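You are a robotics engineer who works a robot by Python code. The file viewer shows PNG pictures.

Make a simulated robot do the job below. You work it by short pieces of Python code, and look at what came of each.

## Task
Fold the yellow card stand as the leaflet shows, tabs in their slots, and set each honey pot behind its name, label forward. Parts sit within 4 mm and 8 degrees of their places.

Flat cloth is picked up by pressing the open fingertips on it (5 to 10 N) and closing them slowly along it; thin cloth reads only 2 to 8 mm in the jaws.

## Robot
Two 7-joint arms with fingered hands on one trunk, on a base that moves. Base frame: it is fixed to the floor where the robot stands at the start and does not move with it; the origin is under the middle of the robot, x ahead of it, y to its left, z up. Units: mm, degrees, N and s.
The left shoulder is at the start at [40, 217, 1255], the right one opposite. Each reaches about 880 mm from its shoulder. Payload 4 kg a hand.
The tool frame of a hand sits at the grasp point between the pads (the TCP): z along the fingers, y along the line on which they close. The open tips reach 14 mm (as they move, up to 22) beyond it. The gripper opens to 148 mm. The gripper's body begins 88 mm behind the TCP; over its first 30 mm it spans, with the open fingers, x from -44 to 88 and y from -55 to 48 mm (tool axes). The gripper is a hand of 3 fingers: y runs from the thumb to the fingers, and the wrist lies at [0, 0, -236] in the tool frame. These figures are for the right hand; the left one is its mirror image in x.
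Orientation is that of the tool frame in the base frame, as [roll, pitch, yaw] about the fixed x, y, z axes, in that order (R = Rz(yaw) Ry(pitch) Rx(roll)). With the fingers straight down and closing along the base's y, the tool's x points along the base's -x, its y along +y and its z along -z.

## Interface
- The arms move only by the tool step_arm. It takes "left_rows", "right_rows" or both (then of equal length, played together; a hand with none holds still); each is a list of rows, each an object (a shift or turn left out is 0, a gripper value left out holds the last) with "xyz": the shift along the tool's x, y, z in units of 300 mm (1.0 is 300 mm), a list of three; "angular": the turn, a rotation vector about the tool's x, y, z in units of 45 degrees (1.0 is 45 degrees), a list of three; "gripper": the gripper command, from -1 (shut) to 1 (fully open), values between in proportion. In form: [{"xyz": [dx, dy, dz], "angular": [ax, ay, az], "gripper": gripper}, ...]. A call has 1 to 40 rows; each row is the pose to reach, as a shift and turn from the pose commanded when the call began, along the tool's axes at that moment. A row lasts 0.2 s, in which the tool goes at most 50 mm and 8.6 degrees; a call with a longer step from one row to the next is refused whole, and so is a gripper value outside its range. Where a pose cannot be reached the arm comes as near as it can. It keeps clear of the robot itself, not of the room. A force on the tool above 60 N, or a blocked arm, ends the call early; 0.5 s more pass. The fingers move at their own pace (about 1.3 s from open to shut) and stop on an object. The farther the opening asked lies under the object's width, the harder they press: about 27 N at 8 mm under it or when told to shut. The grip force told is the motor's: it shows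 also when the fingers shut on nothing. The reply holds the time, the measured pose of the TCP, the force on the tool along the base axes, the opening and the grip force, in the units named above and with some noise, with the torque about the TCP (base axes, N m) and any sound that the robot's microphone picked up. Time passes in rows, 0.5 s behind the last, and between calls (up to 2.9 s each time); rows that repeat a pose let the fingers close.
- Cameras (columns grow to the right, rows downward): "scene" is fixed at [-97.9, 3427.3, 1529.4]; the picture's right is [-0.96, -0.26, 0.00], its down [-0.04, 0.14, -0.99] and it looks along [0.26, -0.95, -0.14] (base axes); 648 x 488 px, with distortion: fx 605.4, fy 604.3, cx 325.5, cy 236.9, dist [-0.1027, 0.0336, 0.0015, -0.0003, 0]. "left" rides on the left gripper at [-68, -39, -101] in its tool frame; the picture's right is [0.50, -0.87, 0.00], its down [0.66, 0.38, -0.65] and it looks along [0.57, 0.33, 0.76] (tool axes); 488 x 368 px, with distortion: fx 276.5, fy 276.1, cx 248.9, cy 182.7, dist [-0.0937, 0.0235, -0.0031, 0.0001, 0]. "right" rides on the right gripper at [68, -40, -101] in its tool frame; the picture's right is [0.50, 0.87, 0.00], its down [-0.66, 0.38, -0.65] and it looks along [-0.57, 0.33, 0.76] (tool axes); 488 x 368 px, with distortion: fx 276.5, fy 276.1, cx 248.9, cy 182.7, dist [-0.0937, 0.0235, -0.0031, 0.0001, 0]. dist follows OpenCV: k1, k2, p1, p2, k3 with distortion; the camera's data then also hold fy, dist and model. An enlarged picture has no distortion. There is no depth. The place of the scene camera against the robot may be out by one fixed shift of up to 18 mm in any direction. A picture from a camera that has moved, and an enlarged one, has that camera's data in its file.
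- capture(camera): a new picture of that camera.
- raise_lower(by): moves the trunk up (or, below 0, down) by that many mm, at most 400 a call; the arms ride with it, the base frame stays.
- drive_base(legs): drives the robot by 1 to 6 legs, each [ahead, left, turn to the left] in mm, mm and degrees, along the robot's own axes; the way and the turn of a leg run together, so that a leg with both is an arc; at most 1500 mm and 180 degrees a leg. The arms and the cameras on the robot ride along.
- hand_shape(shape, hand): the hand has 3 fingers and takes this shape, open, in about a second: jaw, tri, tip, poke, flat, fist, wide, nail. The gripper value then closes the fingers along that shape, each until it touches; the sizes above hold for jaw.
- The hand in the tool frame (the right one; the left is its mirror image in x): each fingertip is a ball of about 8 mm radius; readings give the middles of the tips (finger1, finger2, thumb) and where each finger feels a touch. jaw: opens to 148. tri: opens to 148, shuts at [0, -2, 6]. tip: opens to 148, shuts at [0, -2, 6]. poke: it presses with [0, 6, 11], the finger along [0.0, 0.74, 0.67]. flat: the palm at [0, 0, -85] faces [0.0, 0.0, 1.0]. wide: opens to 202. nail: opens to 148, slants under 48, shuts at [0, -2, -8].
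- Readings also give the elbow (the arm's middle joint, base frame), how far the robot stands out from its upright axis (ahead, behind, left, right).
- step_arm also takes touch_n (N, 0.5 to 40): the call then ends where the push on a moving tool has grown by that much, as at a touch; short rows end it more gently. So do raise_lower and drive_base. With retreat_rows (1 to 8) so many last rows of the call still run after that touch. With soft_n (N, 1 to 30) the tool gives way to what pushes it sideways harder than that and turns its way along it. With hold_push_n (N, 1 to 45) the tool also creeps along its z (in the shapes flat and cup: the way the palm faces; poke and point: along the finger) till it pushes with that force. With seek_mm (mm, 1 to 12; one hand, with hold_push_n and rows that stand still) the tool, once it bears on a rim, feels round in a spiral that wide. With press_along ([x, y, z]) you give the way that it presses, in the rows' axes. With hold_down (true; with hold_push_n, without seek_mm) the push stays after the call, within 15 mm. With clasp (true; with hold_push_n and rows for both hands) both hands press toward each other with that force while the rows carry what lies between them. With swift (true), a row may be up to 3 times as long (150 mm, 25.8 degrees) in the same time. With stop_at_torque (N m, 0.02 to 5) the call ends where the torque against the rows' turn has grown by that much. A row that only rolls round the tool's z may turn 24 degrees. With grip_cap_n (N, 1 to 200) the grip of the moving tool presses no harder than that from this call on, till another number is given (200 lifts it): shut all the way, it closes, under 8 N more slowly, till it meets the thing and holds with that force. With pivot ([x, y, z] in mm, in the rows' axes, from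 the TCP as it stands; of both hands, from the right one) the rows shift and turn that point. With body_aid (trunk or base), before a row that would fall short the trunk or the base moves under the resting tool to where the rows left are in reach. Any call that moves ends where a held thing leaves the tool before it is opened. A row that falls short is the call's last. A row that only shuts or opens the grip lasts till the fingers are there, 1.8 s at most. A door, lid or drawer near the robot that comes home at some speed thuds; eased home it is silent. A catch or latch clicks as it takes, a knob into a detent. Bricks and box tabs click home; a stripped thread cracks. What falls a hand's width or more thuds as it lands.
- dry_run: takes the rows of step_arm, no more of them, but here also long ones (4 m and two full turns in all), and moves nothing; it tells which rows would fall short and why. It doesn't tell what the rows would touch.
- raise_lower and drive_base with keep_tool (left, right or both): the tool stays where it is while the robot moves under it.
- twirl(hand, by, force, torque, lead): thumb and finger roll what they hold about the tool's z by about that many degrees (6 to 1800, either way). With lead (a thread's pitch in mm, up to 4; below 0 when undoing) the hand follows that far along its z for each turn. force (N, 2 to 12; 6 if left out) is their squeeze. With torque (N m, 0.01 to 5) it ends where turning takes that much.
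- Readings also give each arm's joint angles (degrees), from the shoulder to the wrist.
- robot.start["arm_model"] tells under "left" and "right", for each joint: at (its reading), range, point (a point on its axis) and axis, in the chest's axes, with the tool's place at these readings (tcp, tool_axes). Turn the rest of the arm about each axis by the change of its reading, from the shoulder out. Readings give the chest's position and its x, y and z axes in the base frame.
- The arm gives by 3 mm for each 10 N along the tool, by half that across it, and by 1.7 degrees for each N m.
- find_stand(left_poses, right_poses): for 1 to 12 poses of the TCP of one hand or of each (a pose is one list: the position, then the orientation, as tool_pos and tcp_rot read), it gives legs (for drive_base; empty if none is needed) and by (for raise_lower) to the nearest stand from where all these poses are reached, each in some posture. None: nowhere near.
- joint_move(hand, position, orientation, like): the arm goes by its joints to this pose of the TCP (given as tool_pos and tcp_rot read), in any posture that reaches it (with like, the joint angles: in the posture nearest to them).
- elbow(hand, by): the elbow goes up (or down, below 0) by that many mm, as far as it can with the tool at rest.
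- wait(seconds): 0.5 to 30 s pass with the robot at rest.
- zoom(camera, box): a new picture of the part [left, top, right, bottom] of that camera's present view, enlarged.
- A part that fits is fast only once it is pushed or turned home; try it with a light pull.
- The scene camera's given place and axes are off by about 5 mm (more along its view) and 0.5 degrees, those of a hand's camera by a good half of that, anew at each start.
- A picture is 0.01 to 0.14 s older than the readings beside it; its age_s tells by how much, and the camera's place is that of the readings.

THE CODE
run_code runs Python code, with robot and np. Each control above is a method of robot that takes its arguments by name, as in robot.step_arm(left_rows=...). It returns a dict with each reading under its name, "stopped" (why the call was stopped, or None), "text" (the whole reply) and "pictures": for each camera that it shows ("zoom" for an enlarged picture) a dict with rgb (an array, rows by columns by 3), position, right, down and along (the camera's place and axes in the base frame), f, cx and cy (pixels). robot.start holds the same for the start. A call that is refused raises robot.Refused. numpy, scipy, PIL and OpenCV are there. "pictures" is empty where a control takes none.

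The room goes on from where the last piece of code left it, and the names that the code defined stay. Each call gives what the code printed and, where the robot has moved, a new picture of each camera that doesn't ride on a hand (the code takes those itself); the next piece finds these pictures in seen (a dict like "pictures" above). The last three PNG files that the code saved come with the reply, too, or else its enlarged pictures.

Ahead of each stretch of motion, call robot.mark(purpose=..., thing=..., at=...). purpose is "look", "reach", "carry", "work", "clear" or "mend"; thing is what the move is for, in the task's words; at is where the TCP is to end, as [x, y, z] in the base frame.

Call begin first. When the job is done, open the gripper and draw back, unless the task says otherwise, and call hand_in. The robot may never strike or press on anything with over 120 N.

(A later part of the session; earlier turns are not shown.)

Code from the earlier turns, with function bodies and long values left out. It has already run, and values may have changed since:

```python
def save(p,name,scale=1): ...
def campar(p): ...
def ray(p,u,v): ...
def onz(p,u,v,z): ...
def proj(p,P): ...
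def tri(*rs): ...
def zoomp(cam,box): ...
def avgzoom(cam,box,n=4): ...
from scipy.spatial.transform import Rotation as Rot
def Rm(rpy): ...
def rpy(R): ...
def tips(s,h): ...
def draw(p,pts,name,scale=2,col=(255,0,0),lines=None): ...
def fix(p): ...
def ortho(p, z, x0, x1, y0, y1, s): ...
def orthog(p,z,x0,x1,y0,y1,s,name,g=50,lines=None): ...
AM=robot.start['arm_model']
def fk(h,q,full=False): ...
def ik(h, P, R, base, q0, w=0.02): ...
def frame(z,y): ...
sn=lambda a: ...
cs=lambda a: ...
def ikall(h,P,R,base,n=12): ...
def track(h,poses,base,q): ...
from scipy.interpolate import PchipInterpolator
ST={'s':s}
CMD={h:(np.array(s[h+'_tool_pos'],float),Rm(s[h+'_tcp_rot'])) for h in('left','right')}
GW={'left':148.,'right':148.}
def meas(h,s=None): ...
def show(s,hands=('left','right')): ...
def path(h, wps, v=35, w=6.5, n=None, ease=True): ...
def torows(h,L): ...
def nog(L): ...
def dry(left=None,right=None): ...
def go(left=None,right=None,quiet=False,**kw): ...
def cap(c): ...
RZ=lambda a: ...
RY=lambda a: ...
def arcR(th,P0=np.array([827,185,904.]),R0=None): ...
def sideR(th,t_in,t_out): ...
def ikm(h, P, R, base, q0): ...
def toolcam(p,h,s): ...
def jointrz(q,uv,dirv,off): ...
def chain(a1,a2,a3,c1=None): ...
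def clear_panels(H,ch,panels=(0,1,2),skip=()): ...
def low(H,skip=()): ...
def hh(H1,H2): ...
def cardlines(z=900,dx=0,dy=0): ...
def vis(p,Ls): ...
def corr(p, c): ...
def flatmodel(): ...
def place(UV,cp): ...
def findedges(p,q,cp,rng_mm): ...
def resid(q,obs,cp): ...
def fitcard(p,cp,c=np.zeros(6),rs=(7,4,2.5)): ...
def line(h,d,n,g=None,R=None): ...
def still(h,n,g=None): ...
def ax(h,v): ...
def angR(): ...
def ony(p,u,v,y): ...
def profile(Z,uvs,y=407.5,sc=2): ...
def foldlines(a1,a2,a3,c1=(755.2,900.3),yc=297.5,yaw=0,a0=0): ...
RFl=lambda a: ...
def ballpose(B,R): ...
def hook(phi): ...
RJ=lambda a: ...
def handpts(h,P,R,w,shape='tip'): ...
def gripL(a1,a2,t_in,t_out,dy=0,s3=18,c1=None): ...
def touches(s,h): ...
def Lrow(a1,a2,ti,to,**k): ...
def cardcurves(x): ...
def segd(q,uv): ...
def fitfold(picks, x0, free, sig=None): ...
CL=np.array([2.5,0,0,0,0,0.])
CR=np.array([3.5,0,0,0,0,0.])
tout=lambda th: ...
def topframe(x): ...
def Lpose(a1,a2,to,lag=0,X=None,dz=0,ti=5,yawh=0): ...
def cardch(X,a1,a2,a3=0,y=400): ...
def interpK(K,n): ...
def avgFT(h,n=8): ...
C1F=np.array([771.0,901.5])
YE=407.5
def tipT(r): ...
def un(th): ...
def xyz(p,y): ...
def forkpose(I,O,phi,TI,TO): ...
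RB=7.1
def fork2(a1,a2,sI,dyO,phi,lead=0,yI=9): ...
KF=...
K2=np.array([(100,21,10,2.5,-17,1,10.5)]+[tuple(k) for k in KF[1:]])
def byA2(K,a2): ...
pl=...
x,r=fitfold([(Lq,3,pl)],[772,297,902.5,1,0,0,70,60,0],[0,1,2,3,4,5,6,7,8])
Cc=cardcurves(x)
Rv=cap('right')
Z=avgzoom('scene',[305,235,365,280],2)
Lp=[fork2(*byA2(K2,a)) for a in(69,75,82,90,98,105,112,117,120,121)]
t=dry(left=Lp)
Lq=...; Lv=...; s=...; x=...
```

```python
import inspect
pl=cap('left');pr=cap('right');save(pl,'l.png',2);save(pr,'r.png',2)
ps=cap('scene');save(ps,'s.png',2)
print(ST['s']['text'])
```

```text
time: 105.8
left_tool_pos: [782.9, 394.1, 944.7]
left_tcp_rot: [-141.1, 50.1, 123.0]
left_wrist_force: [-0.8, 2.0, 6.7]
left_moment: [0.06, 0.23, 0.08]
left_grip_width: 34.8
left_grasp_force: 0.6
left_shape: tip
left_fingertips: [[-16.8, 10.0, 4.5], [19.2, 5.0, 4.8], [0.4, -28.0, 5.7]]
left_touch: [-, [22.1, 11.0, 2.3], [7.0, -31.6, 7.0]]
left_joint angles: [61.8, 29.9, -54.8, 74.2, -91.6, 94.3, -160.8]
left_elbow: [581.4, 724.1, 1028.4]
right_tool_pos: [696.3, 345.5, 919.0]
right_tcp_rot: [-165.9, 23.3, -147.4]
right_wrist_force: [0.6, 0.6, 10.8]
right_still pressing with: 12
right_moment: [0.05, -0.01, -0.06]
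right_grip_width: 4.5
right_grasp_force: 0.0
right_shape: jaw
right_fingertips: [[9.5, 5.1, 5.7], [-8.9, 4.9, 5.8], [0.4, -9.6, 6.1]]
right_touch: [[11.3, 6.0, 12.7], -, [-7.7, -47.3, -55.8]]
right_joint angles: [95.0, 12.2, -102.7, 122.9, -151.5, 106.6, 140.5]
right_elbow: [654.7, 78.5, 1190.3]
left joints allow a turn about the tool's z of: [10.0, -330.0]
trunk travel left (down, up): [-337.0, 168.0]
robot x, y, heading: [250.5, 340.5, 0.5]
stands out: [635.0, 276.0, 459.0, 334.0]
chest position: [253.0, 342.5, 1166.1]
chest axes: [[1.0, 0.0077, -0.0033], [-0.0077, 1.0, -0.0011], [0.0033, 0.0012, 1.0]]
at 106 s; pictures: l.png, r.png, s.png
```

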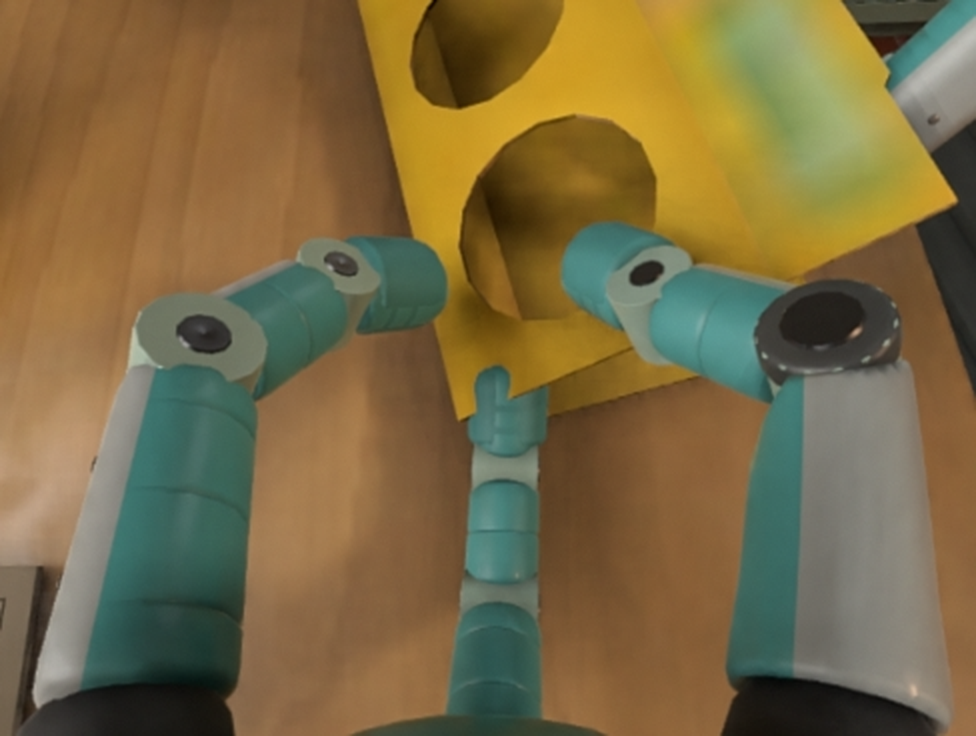

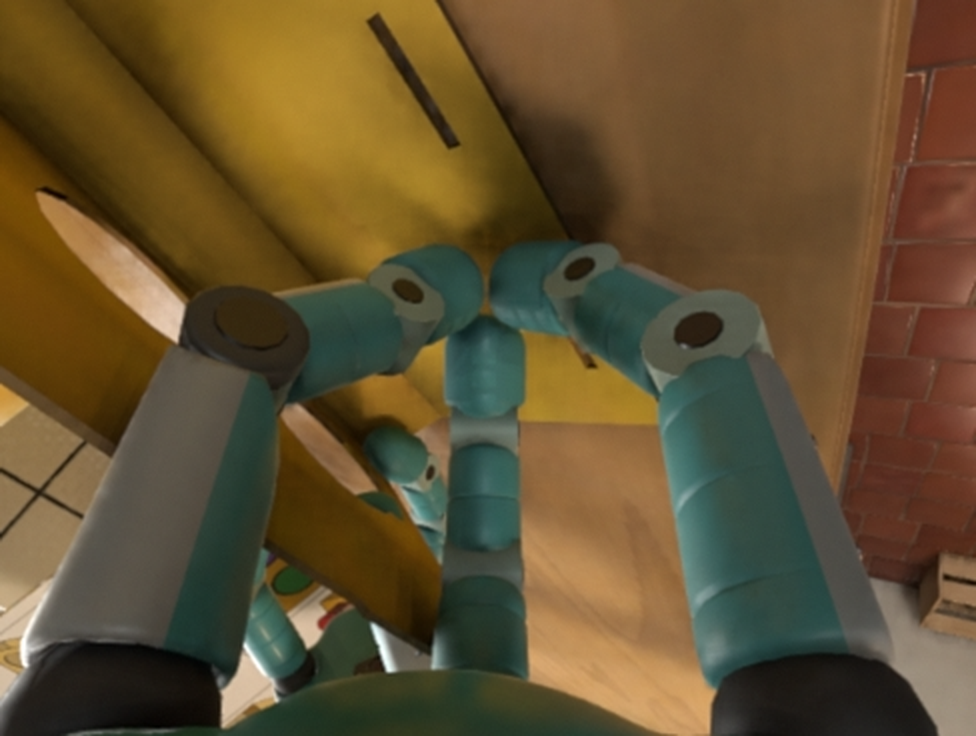

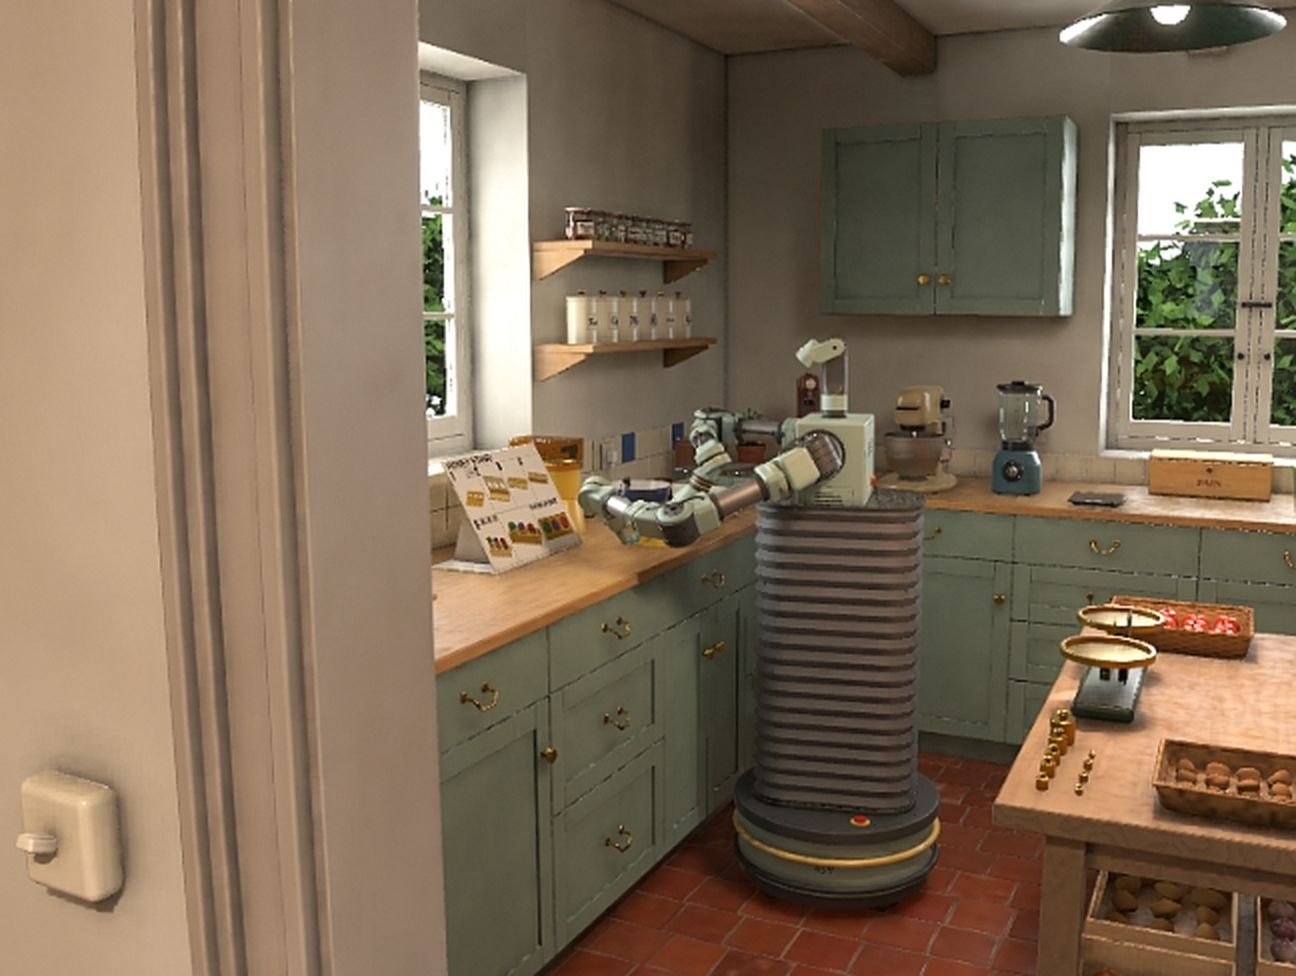

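```python
s=ST['s']
print(tips(s,'left').round(1));print(touches(s,'left'))
print(tips(s,'right').round(1));print(touches(s,'right'))
print(K2)
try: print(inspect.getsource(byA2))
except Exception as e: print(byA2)
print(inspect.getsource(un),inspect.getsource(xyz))
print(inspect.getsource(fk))
print(AM['left']['range'],AM['right']['range'])
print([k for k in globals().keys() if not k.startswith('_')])
```

```text
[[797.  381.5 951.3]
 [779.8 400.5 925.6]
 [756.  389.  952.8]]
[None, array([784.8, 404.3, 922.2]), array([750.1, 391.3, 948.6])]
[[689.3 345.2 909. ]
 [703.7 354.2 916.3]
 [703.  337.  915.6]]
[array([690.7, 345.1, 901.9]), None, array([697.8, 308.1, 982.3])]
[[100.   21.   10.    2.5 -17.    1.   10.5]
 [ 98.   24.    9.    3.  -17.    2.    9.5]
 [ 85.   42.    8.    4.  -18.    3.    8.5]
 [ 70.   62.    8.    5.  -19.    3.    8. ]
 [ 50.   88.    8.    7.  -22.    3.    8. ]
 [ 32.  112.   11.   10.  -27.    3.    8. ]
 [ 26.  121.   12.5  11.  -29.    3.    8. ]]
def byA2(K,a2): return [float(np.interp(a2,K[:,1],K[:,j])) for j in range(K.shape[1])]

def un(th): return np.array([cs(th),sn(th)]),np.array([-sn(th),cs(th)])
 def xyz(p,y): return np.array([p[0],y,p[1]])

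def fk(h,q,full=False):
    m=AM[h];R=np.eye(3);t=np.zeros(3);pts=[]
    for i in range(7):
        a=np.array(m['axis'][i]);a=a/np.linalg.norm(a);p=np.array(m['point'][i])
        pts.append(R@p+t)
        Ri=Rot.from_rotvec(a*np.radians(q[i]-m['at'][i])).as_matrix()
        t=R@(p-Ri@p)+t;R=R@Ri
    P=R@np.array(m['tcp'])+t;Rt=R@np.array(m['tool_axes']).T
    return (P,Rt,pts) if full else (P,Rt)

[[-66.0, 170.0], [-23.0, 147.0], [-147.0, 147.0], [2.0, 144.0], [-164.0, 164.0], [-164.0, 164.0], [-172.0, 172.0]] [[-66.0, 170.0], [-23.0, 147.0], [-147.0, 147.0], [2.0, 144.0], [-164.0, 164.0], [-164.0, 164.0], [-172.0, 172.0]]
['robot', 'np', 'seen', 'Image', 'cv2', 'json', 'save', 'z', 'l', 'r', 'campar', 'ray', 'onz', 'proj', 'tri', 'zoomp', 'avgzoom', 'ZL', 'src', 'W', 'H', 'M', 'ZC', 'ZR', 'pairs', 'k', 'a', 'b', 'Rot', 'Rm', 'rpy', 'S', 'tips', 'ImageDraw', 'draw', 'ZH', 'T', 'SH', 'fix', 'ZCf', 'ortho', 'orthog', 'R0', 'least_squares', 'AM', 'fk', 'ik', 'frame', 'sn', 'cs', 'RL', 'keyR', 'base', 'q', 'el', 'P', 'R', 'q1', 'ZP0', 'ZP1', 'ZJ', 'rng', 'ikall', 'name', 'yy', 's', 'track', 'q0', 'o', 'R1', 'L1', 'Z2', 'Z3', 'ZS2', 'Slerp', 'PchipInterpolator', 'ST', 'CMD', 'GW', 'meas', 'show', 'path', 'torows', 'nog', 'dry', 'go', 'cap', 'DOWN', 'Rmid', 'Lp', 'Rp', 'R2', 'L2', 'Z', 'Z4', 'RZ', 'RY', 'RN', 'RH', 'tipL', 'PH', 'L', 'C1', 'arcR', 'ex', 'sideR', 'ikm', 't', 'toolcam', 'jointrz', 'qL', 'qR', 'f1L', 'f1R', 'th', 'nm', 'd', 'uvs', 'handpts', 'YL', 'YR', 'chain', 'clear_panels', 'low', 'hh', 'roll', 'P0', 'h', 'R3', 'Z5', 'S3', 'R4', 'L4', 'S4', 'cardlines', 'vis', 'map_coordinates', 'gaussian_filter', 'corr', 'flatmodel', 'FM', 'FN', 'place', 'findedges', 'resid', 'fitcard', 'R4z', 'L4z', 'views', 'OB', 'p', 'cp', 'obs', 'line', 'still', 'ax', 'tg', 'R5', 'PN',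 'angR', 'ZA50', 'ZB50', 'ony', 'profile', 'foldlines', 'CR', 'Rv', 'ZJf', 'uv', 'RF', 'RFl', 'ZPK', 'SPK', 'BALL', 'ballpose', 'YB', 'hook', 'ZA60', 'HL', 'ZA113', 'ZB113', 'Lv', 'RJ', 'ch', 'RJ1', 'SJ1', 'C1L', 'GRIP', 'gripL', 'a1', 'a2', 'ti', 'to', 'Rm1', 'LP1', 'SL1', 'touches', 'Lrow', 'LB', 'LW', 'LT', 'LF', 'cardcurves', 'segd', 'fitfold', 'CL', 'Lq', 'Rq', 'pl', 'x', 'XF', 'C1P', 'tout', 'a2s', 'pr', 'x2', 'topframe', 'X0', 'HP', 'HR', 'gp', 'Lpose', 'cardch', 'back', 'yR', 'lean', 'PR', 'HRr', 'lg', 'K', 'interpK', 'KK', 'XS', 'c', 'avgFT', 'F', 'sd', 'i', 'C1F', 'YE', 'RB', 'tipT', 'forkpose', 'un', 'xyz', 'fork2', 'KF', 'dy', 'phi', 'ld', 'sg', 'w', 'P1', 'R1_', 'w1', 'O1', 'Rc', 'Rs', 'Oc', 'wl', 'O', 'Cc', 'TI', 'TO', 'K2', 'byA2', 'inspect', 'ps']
at 106 s; pictures: none, as the robot has not moved
```

```python
from scipy.optimize import minimize
def rot2(a): return np.array([[cs(a),-sn(a)],[sn(a),cs(a)]])
def tri3(C,d,r):
    # centre, direction finger2->thumb, radius -> I (finger2), O (thumb), F (finger1)
    return np.array([np.array(C)+r*np.array([cs(d+k),sn(d+k)]) for k in (150,30,-90)])
MY=110.
def Ecr(t,p):
    # energy (N mm deg) and moment for a crease with peak p
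    s=p/2 if p>26 else max(p-13,0);e=max(p-s,13);k=MY/e;d=t-s
    if abs(d)<=e: return .5*k*d*d,k*d
    return .5*k*e*e+MY*(abs(d)-e),MY*np.sign(d)
LS=(32.6,81.2,32.5)
def contacts(a,B):
    ch=chain(*a,C1F);out=[];ang=np.cumsum(a)
    for b in B:
        row=[]
        for i in range(3):
            u,n=un(ang[i]);q=b-ch[i];s=q@u;sc=np.clip(s,0,LS[i]);d=np.hypot(s-sc,q@n)
            row.append((RB-d,s,q@n))
        out.append(row)
    return np.array(out)
def simul(traj,a0,pk0,mu=.7,kc=1.5,kt=1.5,verbose=0):
    a=np.array(a0,float);pk=np.array(pk0,float);anch=None;log=[]
    for it,(C,d,r) in enumerate(traj):
        B=tri3(C,d,r);c0=contacts(a,B)
        if anch is None: anch=c0[:,:,1].copy();N=np.zeros((3,3))
        for rep in range(3):
            def E(x):
                c=contacts(x,B);e=sum(Ecr(x[i],pk[i])[0] for i in range(3))*np.pi/180
                e+=.5*kc*(np.maximum(c[:,:,0],0)**2).sum()+50*min(x[0],0)**2
                dl=np.abs(c[:,:,1]-anch);lim=mu*N/kt
                e+=np.where(dl<lim,.5*kt*dl**2,mu*N*(dl-lim/2)).sum()+2e-4*((x-a)**2).sum()
                return e
            x=minimize(E,a if rep==0 else x,method='L-BFGS-B',bounds=[(v-4,v+4) for v in a],options={'maxiter':40}).x
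            c=contacts(x,B);N=.3*N+.7*kc*np.maximum(c[:,:,0],0)
        a=x;pk=np.maximum(pk,a);lim=mu*N/kt
        anch=c[:,:,1]-np.clip(c[:,:,1]-anch,-lim,lim)
        log.append((a.copy(),N.copy(),c.copy()))
        if verbose and (it%verbose==0 or it==len(traj)-1):
            print(it,'a',a.round(0),'top',round(a[0]+a[1]),'N',N.sum(1).round(1),'sI',round(c[0,1,1]-81.2),'nI',round(c[0,1,2]),'sO',round(c[1,2,1]),'sF',round(c[2,1,1]-81.2),'nF',round(c[2,1,2]),'d',round(d),'r',round(r,1))
    return log
def keyO(a1,a2,a3,sO,d,r,pen=0):
    ch=chain(a1,a2,a3,C1F);u,n=un(a1+a2+a3);O=ch[2]+u*sO-n*(RB-pen)
    return np.r_[O-r*np.array([cs(d+30),sn(d+30)]),d,r]
def keyI(a1,a2,a3,sO,r,pen=0,penI=0):
    th=a1+a2;u,n=un(a3);O=u*sO-n*(RB-pen);dn=O[1]-(RB-penI)
    return keyO(a1,a2,a3,sO,th+np.degrees(np.arcsin(dn/(r*3**.5))),r,pen)
def interpT(Ks,step=.6):
    Ks=np.array(Ks);dd=np.diff(Ks,axis=0);T=np.r_[0,np.cumsum(np.maximum(np.hypot(dd[:,0],dd[:,1])+np.abs(dd[:,2])*.35,np.abs(dd[:,3])*2)+1e-3)]
    t=np.linspace(0,T[-1],int(T[-1]/step)+2);V=PchipInterpolator(T,Ks)(t)
    return [(v[:2],v[2],v[3]) for v in V]
import time
KS=[keyI(62,48,0,23,20,-1,-1),keyI(54,52,10,23,20,2,3),keyI(50,56,35,24,20,3,3),keyI(42,66,60,24,20,3,2),keyI(30,82,85,24,20,3,0),keyO(25,95,110,24,135,20,3),keyO(35,88,130,24,135,18,3),keyO(50,68,155,24,135,12,3)]
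print(np.array(KS).round(1))
t0=time.time();lg_=simul(interpT(KS,1.),(62,48,0),(130,112,0),.7,verbose=6);print(time.time()-t0)
```

```text
[[ 765.8 1012.4   82.1   20. ]
 [ 774.5 1013.    97.5   20. ]
 [ 770.2 1011.8  116.5   20. ]
 [ 766.4 1003.1  131.2   20. ]
 [ 764.4  986.6  140.4   20. ]
 [ 760.7  964.7  135.    20. ]
 [ 759.9  961.9  135.    18. ]
 [ 762.6  970.9  135.    12. ]]
0 a [60. 52.  0.] top 111 N [0.1 0.  0. ] sI -6 nI 7 sO 24 sF -6 nF -28 d 82 r 20.0
6 a [55. 53.  2.] top 108 N [1.  0.6 0. ] sI -8 nI 6 sO 25 sF -2 nF -28 d 88 r 20.0
12 a [50. 57.  7.] top 107 N [3.3 2.1 0. ] sI -8 nI 5 sO 25 sF 2 nF -28 d 95 r 20.0
18 a [51. 64.  7.] top 115 N [0.9 0.1 0. ] sI -11 nI -7 sO 21 sF 1 nF -40 d 104 r 20.0
24 a [65. 56. -0.] top 121 N [0. 0. 0.] sI -21 nI -18 sO 14 sF -7 nF -49 d 115 r 20.0
30 a [65. 56. -0.] top 121 N [0. 0. 0.] sI -23 nI -17 sO 12 sF -5 nF -47 d 122 r 20.0
36 a [65. 56. -0.] top 121 N [0. 0. 0.] sI -26 nI -16 sO 8 sF -5 nF -43 d 128 r 20.0
42 a [65. 56.  0.] top 121 N [0. 0. 0.] sI -30 nI -14 sO 4 sF -7 nF -40 d 133 r 20.0
48 a [66. 57. -0.] top 124 N [0. 0. 0.] sI -35 nI -15 sO -2 sF -12 nF -40 d 136 r 20.0
54 a [68. 58.  0.] top 126 N [0.  0.1 0. ] sI -41 nI -15 sO -7 sF -18 nF -40 d 139 r 20.0
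60 a [69. 60.  0.] top 129 N [0.  0.1 0. ] sI -46 nI -14 sO -12 sF -24 nF -40 d 140 r 20.0
66 a [71. 61.  0.] top 132 N [0.  0.2 0. ] sI -51 nI -11 sO -17 sF -30 nF -39 d 139 r 20.0
72 a [72. 63. -0.] top 135 N [0.  0.3 0. ] sI -56 nI -8 sO -21 sF -38 nF -38 d 138 r 20.0
78 a [73. 70. -0.] top 143 N [1.6 0.  0. ] sI -60 nI -6 sO -25 sF -46 nF -38 d 136 r 20.0
84 a [69. 86. -0.] top 155 N [3.2 0.  0. ] sI -60 nI -5 sO -28 sF -54 nF -39 d 135 r 20.0
90 a [71. 84. -0.] top 156 N [3.1 0.  0. ] sI -60 nI -5 sO -33 sF -55 nF -34 d 135 r 17.0
96 a [77. 65.  0.] top 143 N [0.8 0.  0. ] sI -59 nI -7 sO -35 sF -50 nF -29 d 135 r 14.0
100 a [73. 60.  0.] top 133 N [0.  0.1 0. ] sI -52 nI -8 sO -31 sF -41 nF -25 d 135 r 12.0
6.8948423862457275
at 106 s; pictures: none, as the robot has not moved
```

```python
BASE=(250.5,340.6,.6,1165)
def hpose(C,d,yc,tx=0,tz=0):
    # centre of the tip triangle (x,z), direction finger2->thumb, y of the centre; wrist leaning back (tx) and up (tz) in degrees
    R=frame([0,-1,0],[0,0,1.])
    v=R@np.array([-.5,-.866,0]);cur=np.degrees(np.arctan2(v[2],v[0]))
    R=RY(-(d-cur))@R
    z=-np.array([np.tan(np.radians(tx)),1,np.tan(np.radians(tz))]);z/=np.linalg.norm(z)
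    k=np.cross([0,-1,0],z);a=np.arcsin(np.linalg.norm(k))
    if a>1e-6: R=Rot.from_rotvec(k/np.linalg.norm(k)*a).as_matrix()@R
    return xyz(C,yc)-R@np.array([0,0,6.]),R
def tipsof(P,R,r): return P+tipT(r)@R.T
def rel(T,a):
    ch=chain(*a,C1F);u,n=un(a[0]+a[1]);u3,n3=un(sum(a));q=T[:,[0,2]]
    return dict(I=(round((q[1]-ch[1])@u,1),round((q[1]-ch[1])@n,1),round(YE-T[1,1],1)),O=(round((q[2]-ch[1])@u,1),round((q[2]-ch[1])@n,1),round(YE-T[2,1],1)),F=(round((q[0]-ch[1])@u,1),round((q[0]-ch[1])@n,1),round(YE-T[0,1],1)))
print(rel(tipsof(*CMD['left'],24),(38,111,0)))
for k in K2[-4:]:
    P,R,_=fork2(*k);print(k,P.round(1),R[:,2].round(2),rel(tipsof(P,R,25),(k[0],k[1],0)))
def keyIpos(a1,a2,sI,nI,d,r):
    ch=chain(a1,a2,0,C1F);u,n=un(a1+a2);I=ch[1]+u*sI+n*nI
    return I-r*np.array([cs(d+150),sn(d+150)])
qL=np.array(ST['s']['left_joint angles'])
UN=[]
for (a1,a2,sI,nI,d,r,yc,tx,tz) in [(46,96,13,7,117,24,392,10,27),(56,74,20,8,100,24,394,7,22),(62,60,36,11,87,23,396,3,17),(62,58,54,13,82,22,397,0,12)]:
    P,R=hpose(keyIpos(a1,a2,sI,nI,d,r),d,yc,tx,tz);UN.append((P,R,2*r-16))
    qL,e,el=ikm('left',P,R,BASE,qL)
    H=handpts('left',P,R,2*r-16)
    print(P.round(1),rel(tipsof(P,R,r),(a1,a2,0)),qL.round(0),round(e,1),el.round(0),low(H)[:2],hh(H,handpts('right',*meas('right'),4)))
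```

```text
{'I': (np.float64(5.8), np.float64(9.1), np.float64(7.6)), 'O': (np.float64(43.4), np.float64(-3.6), np.float64(19.9)), 'F': (np.float64(9.7), np.float64(-25.5), np.float64(30.2))}
[ 70.  62.   8.   5. -19.   3.   8.] [775.7 398.5 957.6] [-0.23 -0.94 -0.27] {'I': (np.float64(6.4), np.float64(7.2), np.float64(7.2)), 'O': (np.float64(47.4), np.float64(-5.0), np.float64(14.0)), 'F': (np.float64(15.0), np.float64(-32.4), np.float64(22.5))}
[ 50.  88.   8.   7. -22.   3.   8.] [783.  396.9 951. ] [-0.22 -0.91 -0.35] {'I': (np.float64(6.5), np.float64(7.1), np.float64(7.2)), 'O': (np.float64(47.1), np.float64(-5.0), np.float64(15.9)), 'F': (np.float64(14.1), np.float64(-31.5), np.float64(25.1))}
[ 32. 112.  11.  10. -27.   3.   8.] [785.2 394.3 943.5] [-0.21 -0.86 -0.47] {'I': (np.float64(9.5), np.float64(7.1), np.float64(7.1)), 'O': (np.float64(49.4), np.float64(-4.8), np.float64(18.9)), 'F': (np.float64(15.5), np.float64(-29.7), np.float64(29.2))}
[ 26.  121.   12.5  11.  -29.    3.    8. ] [784.5 393.3 940.4] [-0.2  -0.84 -0.51] {'I': (np.float64(11.0), np.float64(7.1), np.float64(7.1)), 'O': (np.float64(50.7), np.float64(-4.8), np.float64(19.9)), 'F': (np.float64(16.3), np.float64(-28.9), np.float64(30.7))}
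[781.3 397.3 954.1] {'I': (np.float64(13.9), np.float64(4.4), np.float64(4.6)), 'O': (np.float64(50.5), np.float64(-9.9), np.float64(18.2)), 'F': (np.float64(16.0), np.float64(-32.5), np.float64(23.7))} [  58.   32.  -51.   78.  -90.   91. -150.] 0.0 [ 573.  731. 1014.] [('fA0', 16.4), ('fA1', 16.4)] (39.7, 'th1', 'fB0')
[779.1 399.5 963.5] {'I': (np.float64(21.0), np.float64(6.4), np.float64(4.2)), 'O': (np.float64(55.4), np.float64(-11.9), np.float64(18.6)), 'F': (np.float64(19.5), np.float64(-32.9), np.float64(17.7))} [  55.   33.  -47.   80.  -87.   87. -131.] 0.0 [ 560.  739. 1001.] [('fA0', 23.9), ('fA1', 23.9)] (47.4, 'th2', 'fB0')
[770.7 401.7 976. ] {'I': (np.float64(36.7), np.float64(10.4), np.float64(5.2)), 'O': (np.float64(68.0), np.float64(-11.3), np.float64(17.0)), 'F': (np.float64(32.4), np.float64(-28.6), np.float64(12.3))} [  50.   35.  -43.   86.  -84.   81. -114.] 0.0 [540. 751. 984.] [('fA0', 37.0), ('fA1', 37.0)] (45.1, 'fA2', 'fB1')
[761.6 402.9 989.1] {'I': (np.float64(54.3), np.float64(12.8), np.float64(6.9)), 'O': (np.float64(83.6), np.float64(-10.2), np.float64(14.7)), 'F': (np.float64(48.8), np.float64(-24.8), np.float64(9.9))} [  45.   36.  -39.   92.  -81.   76. -106.] 0.0 [522. 758. 968.] [('fA0', 48.4), ('fA1', 48.4)] (34.4, 'fA2', 'fB0')
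at 106 s; pictures: none, as the robot has not moved
```

```python
def fpose(C,d,r,yI,yO,phi):
    T=tri3(C,d,r);t=tipT(r);m=(T[0]+T[1])/2;dy=yO-yI;k=np.sqrt(3*r*r-dy*dy)/(r*3**.5)
    I=m+(T[0]-m)*k;O=m+(T[1]-m)*k
    P,R,_=forkpose(xyz(I,YE-yI),xyz(O,YE-yO),phi,t[1],t[2]);return P,R
def f1(d): return {k:tuple(float(a) for a in v) for k,v in d.items()}
qL=np.array(ST['s']['left_joint angles'])
UN=[]
for (a1,a2,sI,nI,d,r,yI,yO,phi) in [(46,96,12,8,121,24,8,17,-24),(56,74,17,8.5,103,24,8,14,-19),(62,60,34,11,89,23,8.5,12,-12),(62,58,54,13,82,22,9,11,-5)]:
    P,R=fpose(keyIpos(a1,a2,sI,nI,d,r),d,r,yI,yO,phi);UN.append((P,R,2*r-16))
    qL,e,el=ikm('left',P,R,BASE,qL)
    H=handpts('left',P,R,2*r-16)
    print(P.round(1),R[:,2].round(2),f1(rel(tipsof(P,R,r),(a1,a2,0))),qL.round(0),round(e,1),el.round(0),low(H)[:2],hh(H,handpts('right',*meas('right'),4)))
GW['left']=33.
rows=path('left',UN,n=16)
dry(left=rows)
```

```text
[780.  395.6 950.9] [-0.25 -0.89 -0.38] {'I': (12.5, 7.8, 8.0), 'O': (50.3, -6.7, 17.0), 'F': (16.7, -29.0, 26.8)} [  59.   29.  -53.   69.  -86.   98. -162.] 0.0 [ 582.  715. 1015.] [('fA0', 8.5), ('fA1', 8.5)] (40.0, 'th1', 'fB0')
[780.  398.2 959.6] [-0.29 -0.94 -0.21] {'I': (17.2, 8.4, 8.0), 'O': (53.8, -10.3, 14.0), 'F': (18.6, -30.5, 22.6)} [  58.   27.  -51.   62.  -80.  103. -156.] 0.0 [ 582.  705. 1003.] [('fA0', 10.2), ('fA1', 10.2)] (47.6, 'th2', 'fB0')
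[771.8 400.7 973.3] [-0.21 -0.97 -0.08] {'I': (34.1, 11.0, 8.5), 'O': (67.3, -10.7, 12.0), 'F': (31.8, -27.8, 17.4)} [  51.   29.  -45.   70.  -74.   95. -138.] 0.0 [557. 720. 977.] [('fA0', 23.0), ('fA1', 23.0)] (45.1, 'fA2', 'fB1')
[762.1 402.5 988.1] [-0.09 -0.99 -0.04] {'I': (54.0, 13.0, 9.0), 'O': (84.0, -10.4, 11.0), 'F': (48.7, -24.5, 12.9)} [  45.   33.  -40.   82.  -71.   82. -122.] 0.0 [528. 741. 958.] [('wrist', 39.4), ('fA0', 39.6)] (33.8, 'fA2', 'fB0')
every row is in reach
left fingertips at the last pose, as now bent (base frame): [[781.0, 395.0, 986.0], [746.0, 399.0, 977.0], [751.0, 397.0, 1015.0]]
at 106 s; pictures: scene
```

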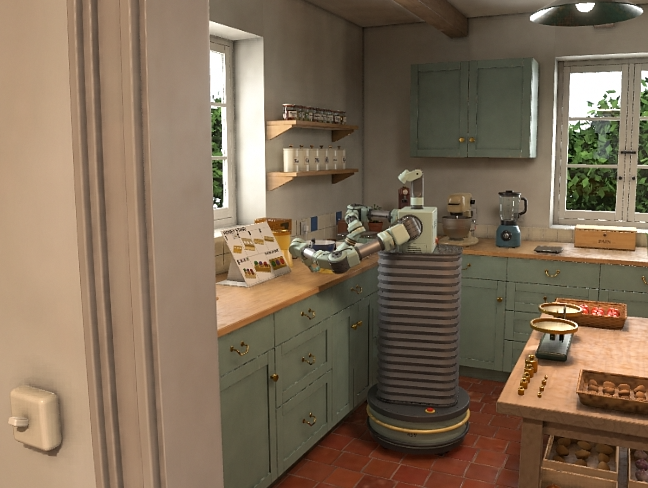

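```python
def hp(C,d,r,yI,tx,tz):
    P,R=hpose(C,d,0,tx,tz);T=tipsof(P,R,r);I=tri3(C,d,r)[0]
    return P+np.array([I[0],YE-yI,I[1]])-T[1],R
qL=np.array(ST['s']['left_joint angles'])
UN=[]
for (a1,a2,sI,nI,d,r,yI,tx,tz) in [(46,96,12,8,120,24,7.5,13,25),(56,74,17,8.5,102,24,7.5,12,17),(62,60,34,11,89,23,7.5,8,10),(62,58,54,13,82,22,8,3,7)]:
    P,R=hp(keyIpos(a1,a2,sI,nI,d,r),d,r,yI,tx,tz);UN.append((P,R,2*r-16))
    qL,e,el=ikm('left',P,R,BASE,qL)
    H=handpts('left',P,R,2*r-16)
    print(P.round(1),R[:,2].round(2),f1(rel(tipsof(P,R,r),(a1,a2,0))),qL.round(0),round(e,1),el.round(0),low(H)[:2],hh(H,handpts('right',*meas('right'),4)))
rows=path('left',UN,n=16)
assert min(low(handpts('left',a[0],a[1],a[2]))[0][1] for a in rows[3:])>8
robot.mark(purpose='work',thing='card stand: ease the top fold and slide up to the front wall crease',at=[float(a) for a in UN[-1][0]])
s=go(left=rows)
show(s,['right'])
print(tips(s,'left').round(1),touches(s,'left'))
pl=cap('left');pr=cap('right');save(pl,'l.png',2);save(pr,'r.png',2)
```

```text
[779.4 395.4 950.3] [-0.2  -0.89 -0.41] {'I': (12.0, 8.0, 7.5), 'O': (50.0, -5.0, 18.1), 'F': (16.8, -28.6, 26.6)} [  59.   30.  -52.   74.  -88.   94. -158.] 0.0 [ 577.  723. 1013.] [('fA0', 10.1), ('fA1', 10.1)] (37.5, 'th1', 'fB0')
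[779.6 397.6 959.4] [-0.2  -0.94 -0.29] {'I': (17.0, 8.5, 7.5), 'O': (53.2, -9.3, 17.4), 'F': (17.8, -30.6, 21.6)} [  56.   30.  -49.   72.  -82.   94. -145.] 0.0 [569. 723. 999.] [('fA0', 14.3), ('fA1', 14.3)] (46.4, 'th2', 'fB0')
[771.3 400.8 973.6] [-0.14 -0.98 -0.17] {'I': (34.0, 11.0, 7.5), 'O': (67.2, -10.0, 14.4), 'F': (31.6, -27.9, 15.6)} [  50.   32.  -44.   78.  -77.   87. -129.] 0.0 [547. 736. 978.] [('fA0', 27.4), ('fA1', 27.4)] (45.4, 'fA2', 'fB1')
[761.8 402.6 988.4] [-0.05 -0.99 -0.12] {'I': (54.0, 13.0, 8.0), 'O': (83.8, -10.2, 12.9), 'F': (48.6, -24.5, 11.6)} [  45.   35.  -39.   86.  -75.   79. -114.] 0.0 [525. 750. 963.] [('fA0', 43.6), ('fA1', 43.6)] (34.0, 'fA2', 'fB0')
t 109.6 stopped: None
  left pos [761.2, 402.7, 989.5] rot [-97.3, 21.7, 173.9] F [0.3, 0.4, 0.1] M [0.02, 0.03, 0.0] w 28.8 gf 0.1
    tips [[-19.1, 11.5, 6.5], [19.2, 10.2, 5.4], [0.1, -22.3, 6.0]] q [44.8, 34.1, -38.0, 86.9, -76.5, 79.4, -113.8]
  > right_still pressing with: 12
  > right_touch: [[10.3, 5.9, 12.7], -, -]
  > left joints allow a turn about the tool's z of: [50.0, -350.0]
t 109.6 stopped: None
  right pos [696.1, 345.3, 918.9] rot [-165.9, 23.2, -147.3] F [1.7, -1.4, 11.9] M [-0.03, 0.06, -0.02] w 4.3 gf 0.0
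    tips [[7.7, 4.1, 5.8], [-8.9, 4.9, 5.8], [0.4, -9.6, 6.1]] q [95.1, 12.2, -102.7, 122.9, -151.5, 106.7, 140.4]
  > right_still pressing with: 12
  > right_touch: [[10.3, 5.9, 12.7], -, -]
  > left joints allow a turn about the tool's z of: [50.0, -350.0]
[[ 782.8  395.4  985.2]
 [ 747.   400.1  972.4]
 [ 752.3  394.8 1009.3]] None
at 110 s; pictures: scene, l.png, r.png
```

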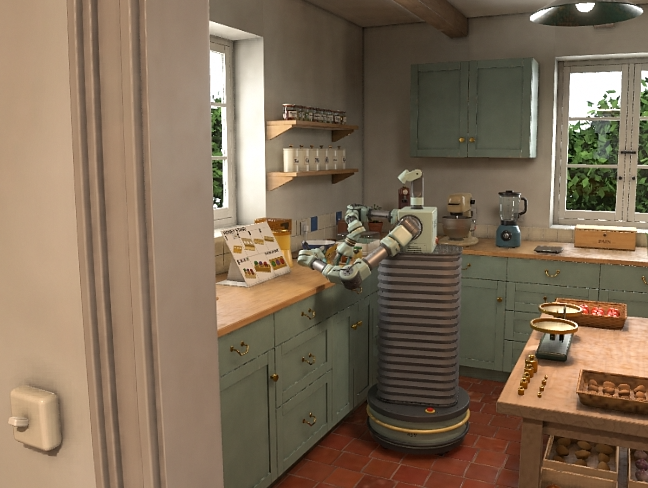

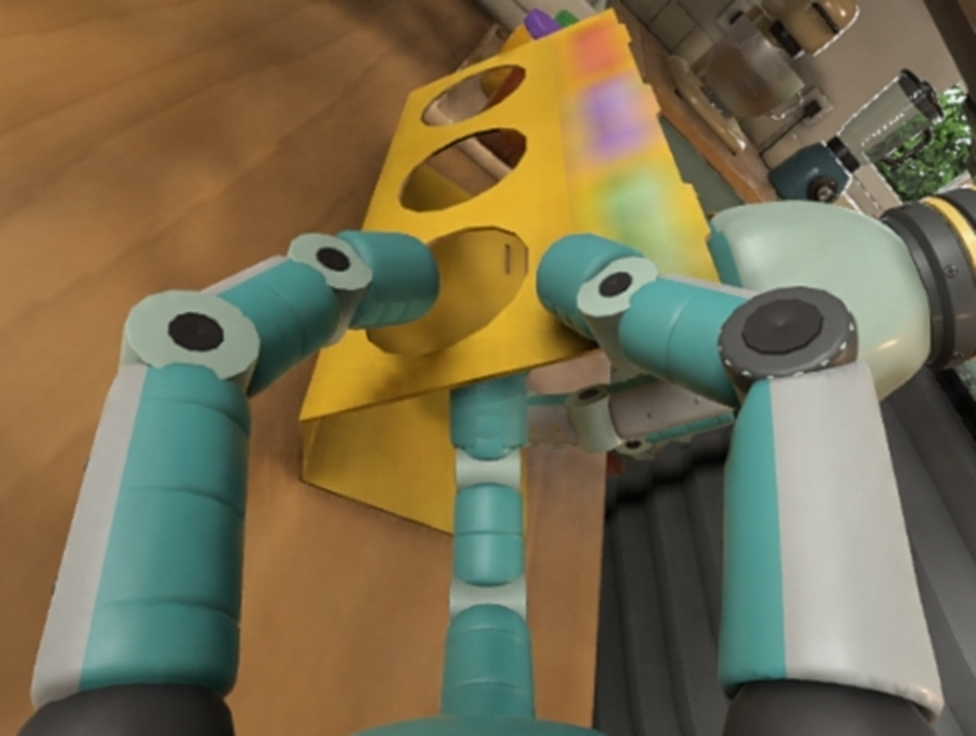

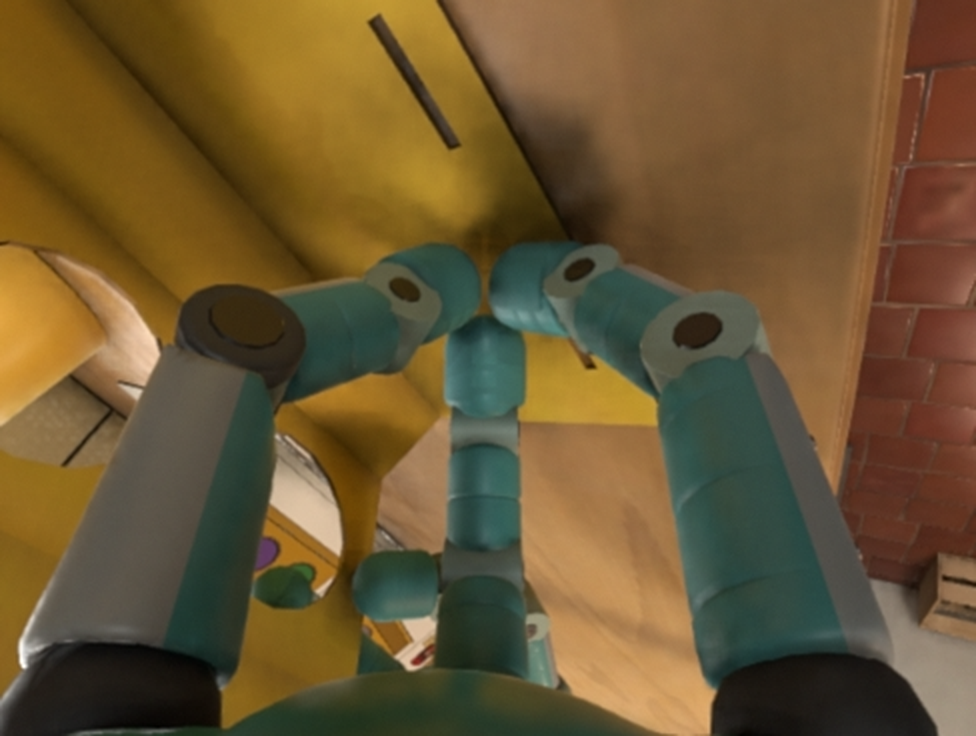

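```python
LU=pl;RU=pr
pk=[('c1+bL',302.5,480),('c2+tL',301,420),('tL',440,390),('tL',585,353),('bL',448,532),('c2',364,228),('c2+tR',411,92),('tR',465,68),('fR+c4',613,10),('c3',570,205),('c3',564,110),('c4',716,280),('c4',660,117),
    ('hL',490,227),('hL',528,262),('hL',480,330),('hL',400,353),('hM',500,129),('hM',527,148),('hM',420,211),('hM',400,195),('hR',510,65),('hR',430,126),('hR',421,117)]
x,res=fitfold([(corr(LU,CL),2,pk)],[771.5,297,901.5,.7,0,0,62,58,0],[0,1,3,6,7,8])
print(x.round(1),res.round(1))
XU=x
draw(corr(LU,CL),None,'l.png',2,lines=vis(LU,list(cardcurves(x).values())))
draw(corr(RU,CR),None,'r.png',2,lines=vis(RU,list(cardcurves(x).values())))
```

```text
[772.9 295.9 901.5   0.4   0.    0.   67.   52.9   0.7] [-0.6 -0.4 -0.2 -0.9  1.4  1.  -0.7 -0.6 -0.8 -0.7 -1.1 -0.  -0.5  0.3
 -2.7  2.4 -1.8  0.2  0.7  0.6  1.3  0.3 -0.1  1.7  0.3 -0.4  1.  -0.3]
at 110 s; pictures: l.png, r.png
```

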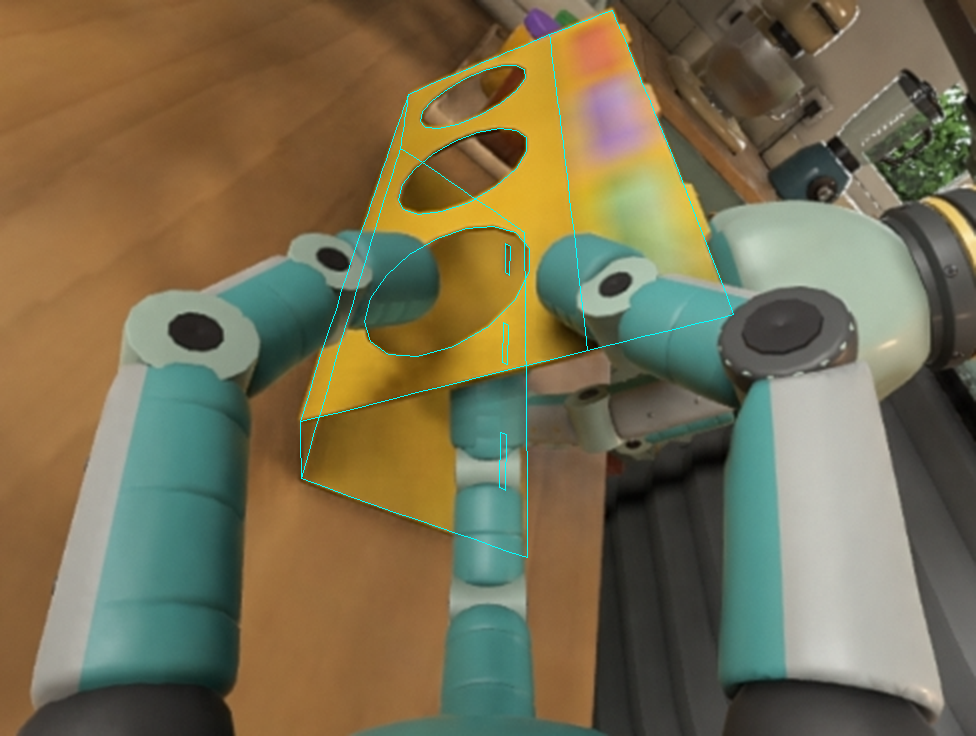

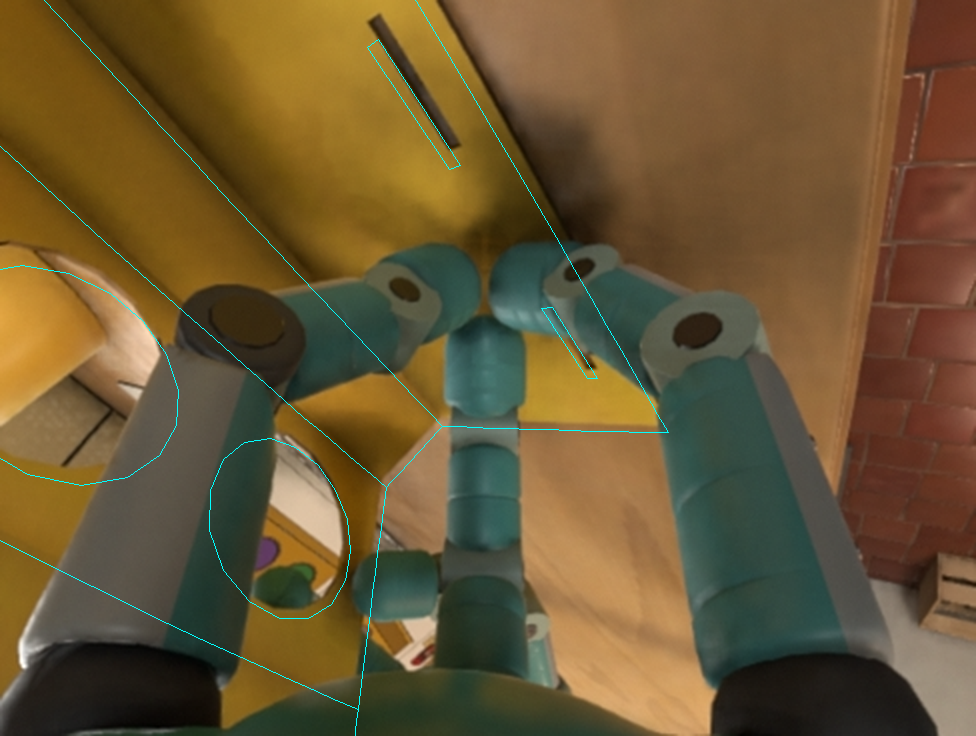

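```python
C1F=(772.,901.5);YE=405.5
def contacts(a,B):
    # rows: I,O,F ; columns: panels (wall, top, front); (penetration, s, n)
    ch=chain(*a,C1F);out=np.zeros((3,3,3));ang=np.cumsum(a)
    for j,b in enumerate(B):
        for i in range(3):
            u,n=un(ang[i]);q=b-ch[i];s=q@u;nn=q@n;sc=min(max(s,0),LS[i]);d=np.hypot(s-sc,nn);p=RB-d
            if s==sc and d<16:
                if j==0 and i==1: p=RB-nn
                if j==1 and i==2: p=RB+nn
                if j==2 and i==1: p=RB+nn
            if s<0 and i==2 and j>0: p=-5
            if s<0 and j==0: p=-5
            out[j,i]=(p,s,nn)
    return out
PK=(134,106,0)
KS=[keyI(62,50,0,22,21,-1,-1),keyI(55,54,10,22,21,2,3),keyI(48,60,35,23,21,3,3),keyI(38,72,60,23,21,3,2),keyI(30,85,80,23,21,3,0),keyO(28,98,105,23,136,23,3),keyO(38,90,125,23,134,20,3),keyO(58,64,160,23,134,12,3)]
print(np.array(KS).round(1))
for mu in (.4,.9):
    print('mu',mu);lg_=simul(interpT(KS,1.),(62,50,0),PK,mu,kc=1.5,verbose=7)
```

```text
[[ 765.2 1010.1   85.6   21. ]
 [ 771.7 1010.8  100.6   21. ]
 [ 770.4 1008.7  117.1   21. ]
 [ 767.8  998.9  130.6   21. ]
 [ 763.3  985.4  139.1   21. ]
 [ 757.7  961.6  136.    23. ]
 [ 756.3  959.2  134.    20. ]
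 [ 758.6  971.4  134.    12. ]]
mu 0.4
0 a [62. 50.  0.] top 113 N [0.1 0.  0. ] sI -11 nI 7 sO 22 sF -9 nF -29 d 86 r 21.0
7 a [56. 53.  4.] top 110 N [2.1 1.3 0. ] sI -12 nI 6 sO 23 sF -3 nF -30 d 93 r 21.0
14 a [50. 60. 11.] top 110 N [5.7 3.6 0. ] sI -12 nI 3 sO 24 sF 3 nF -30 d 105 r 21.0
21 a [42. 68. 28.] top 110 N [6.4 4.2 0. ] sI -12 nI 3 sO 25 sF 10 nF -26 d 118 r 21.0
28 a [35. 76. 38.] top 111 N [5.9 4.  0. ] sI -12 nI 3 sO 25 sF 13 nF -23 d 125 r 21.0
35 a [28. 85. 44.] top 112 N [5.5 4.  0. ] sI -13 nI 3 sO 26 sF 14 nF -21 d 131 r 21.0
42 a [23. 90. 52.] top 114 N [4.7 4.2 0. ] sI -15 nI 4 sO 25 sF 14 nF -19 d 135 r 21.0
49 a [20. 95. 59.] top 115 N [3.4 4.5 0. ] sI -17 nI 5 sO 25 sF 12 nF -17 d 139 r 21.0
56 a [ 18. 100.  65.] top 118 N [1.1 4.9 0. ] sI -21 nI 6 sO 24 sF 8 nF -16 d 139 r 21.1
63 a [ 16. 106.  68.] top 122 N [0.1 5.7 0. ] sI -25 nI 7 sO 20 sF 2 nF -19 d 138 r 21.8
70 a [ 12. 116.  63.] top 128 N [0.7 6.1 0. ] sI -28 nI 7 sO 16 sF -3 nF -23 d 137 r 22.5
77 a [ 13. 122.  52.] top 135 N [2.2 6.3 0. ] sI -31 nI 6 sO 10 sF -11 nF -28 d 136 r 23.0
84 a [ 13. 125.  45.] top 138 N [2.8 8.4 0. ] sI -29 nI 5 sO 6 sF -14 nF -26 d 134 r 20.0
91 a [ 11. 124.  51.] top 134 N [3.9 9.8 0. ] sI -24 nI 4 sO 6 sF -10 nF -20 d 134 r 16.5
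98 a [ 13. 116.  55.] top 129 N [5.4 9.8 0. ] sI -18 nI 4 sO 7 sF -5 nF -15 d 134 r 13.0
100 a [ 15. 113.  56.] top 127 N [5.8 9.7 0. ] sI -16 nI 3 sO 7 sF -4 nF -13 d 134 r 12.0
mu 0.9
0 a [62. 50.  0.] top 113 N [0.1 0.  0. ] sI -11 nI 7 sO 22 sF -9 nF -29 d 86 r 21.0
7 a [56. 54.  4.] top 110 N [2.1 1.3 0. ] sI -12 nI 6 sO 23 sF -3 nF -30 d 93 r 21.0
14 a [51. 59. 11.] top 110 N [5.8 3.5 0. ] sI -12 nI 3 sO 23 sF 3 nF -30 d 105 r 21.0
21 a [43. 67. 28.] top 110 N [7.1 4.  0. ] sI -13 nI 2 sO 24 sF 10 nF -26 d 118 r 21.0
28 a [36. 75. 37.] top 112 N [7.1 3.9 0. ] sI -13 nI 2 sO 24 sF 12 nF -24 d 125 r 21.0
35 a [29. 84. 43.] top 113 N [7.  3.9 0. ] sI -14 nI 2 sO 24 sF 13 nF -22 d 131 r 21.0
42 a [22. 93. 48.] top 115 N [6.8 3.8 0. ] sI -14 nI 3 sO 25 sF 14 nF -21 d 135 r 21.0
49 a [ 16. 101.  51.] top 117 N [6.5 3.9 0. ] sI -15 nI 3 sO 25 sF 14 nF -20 d 139 r 21.0
56 a [ 10. 110.  51.] top 119 N [5.6 4.3 0. ] sI -16 nI 3 sO 24 sF 12 nF -20 d 139 r 21.1
63 a [  5. 117.  52.] top 122 N [3.9 5.1 0. ] sI -20 nI 5 sO 22 sF 8 nF -22 d 138 r 21.8
70 a [  3. 122.  55.] top 125 N [1. 6. 0.] sI -24 nI 6 sO 20 sF 2 nF -23 d 137 r 22.5
77 a [ 12. 114.  80.] top 126 N [0.  6.2 0. ] sI -32 nI 13 sO 21 sF -7 nF -17 d 136 r 23.0
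84 a [ 23. 103. 106.] top 126 N [0.  4.6 0. ] sI -37 nI 18 sO 23 sF -15 nF -9 d 134 r 20.0
91 a [ 25. 100. 112.] top 124 N [0.  5.2 2.8] sI -33 nI 17 sO 22 sF -15 nF -5 d 134 r 16.5
98 a [ 33.  88. 123.] top 121 N [0.  6.  6.4] sI -30 nI 14 sO 20 sF -15 nF -3 d 134 r 13.0
100 a [ 37.  83. 127.] top 120 N [0.  6.1 7.2] sI -30 nI 13 sO 20 sF -15 nF -2 d 134 r 12.0
at 110 s; pictures: none, as the robot has not moved
```

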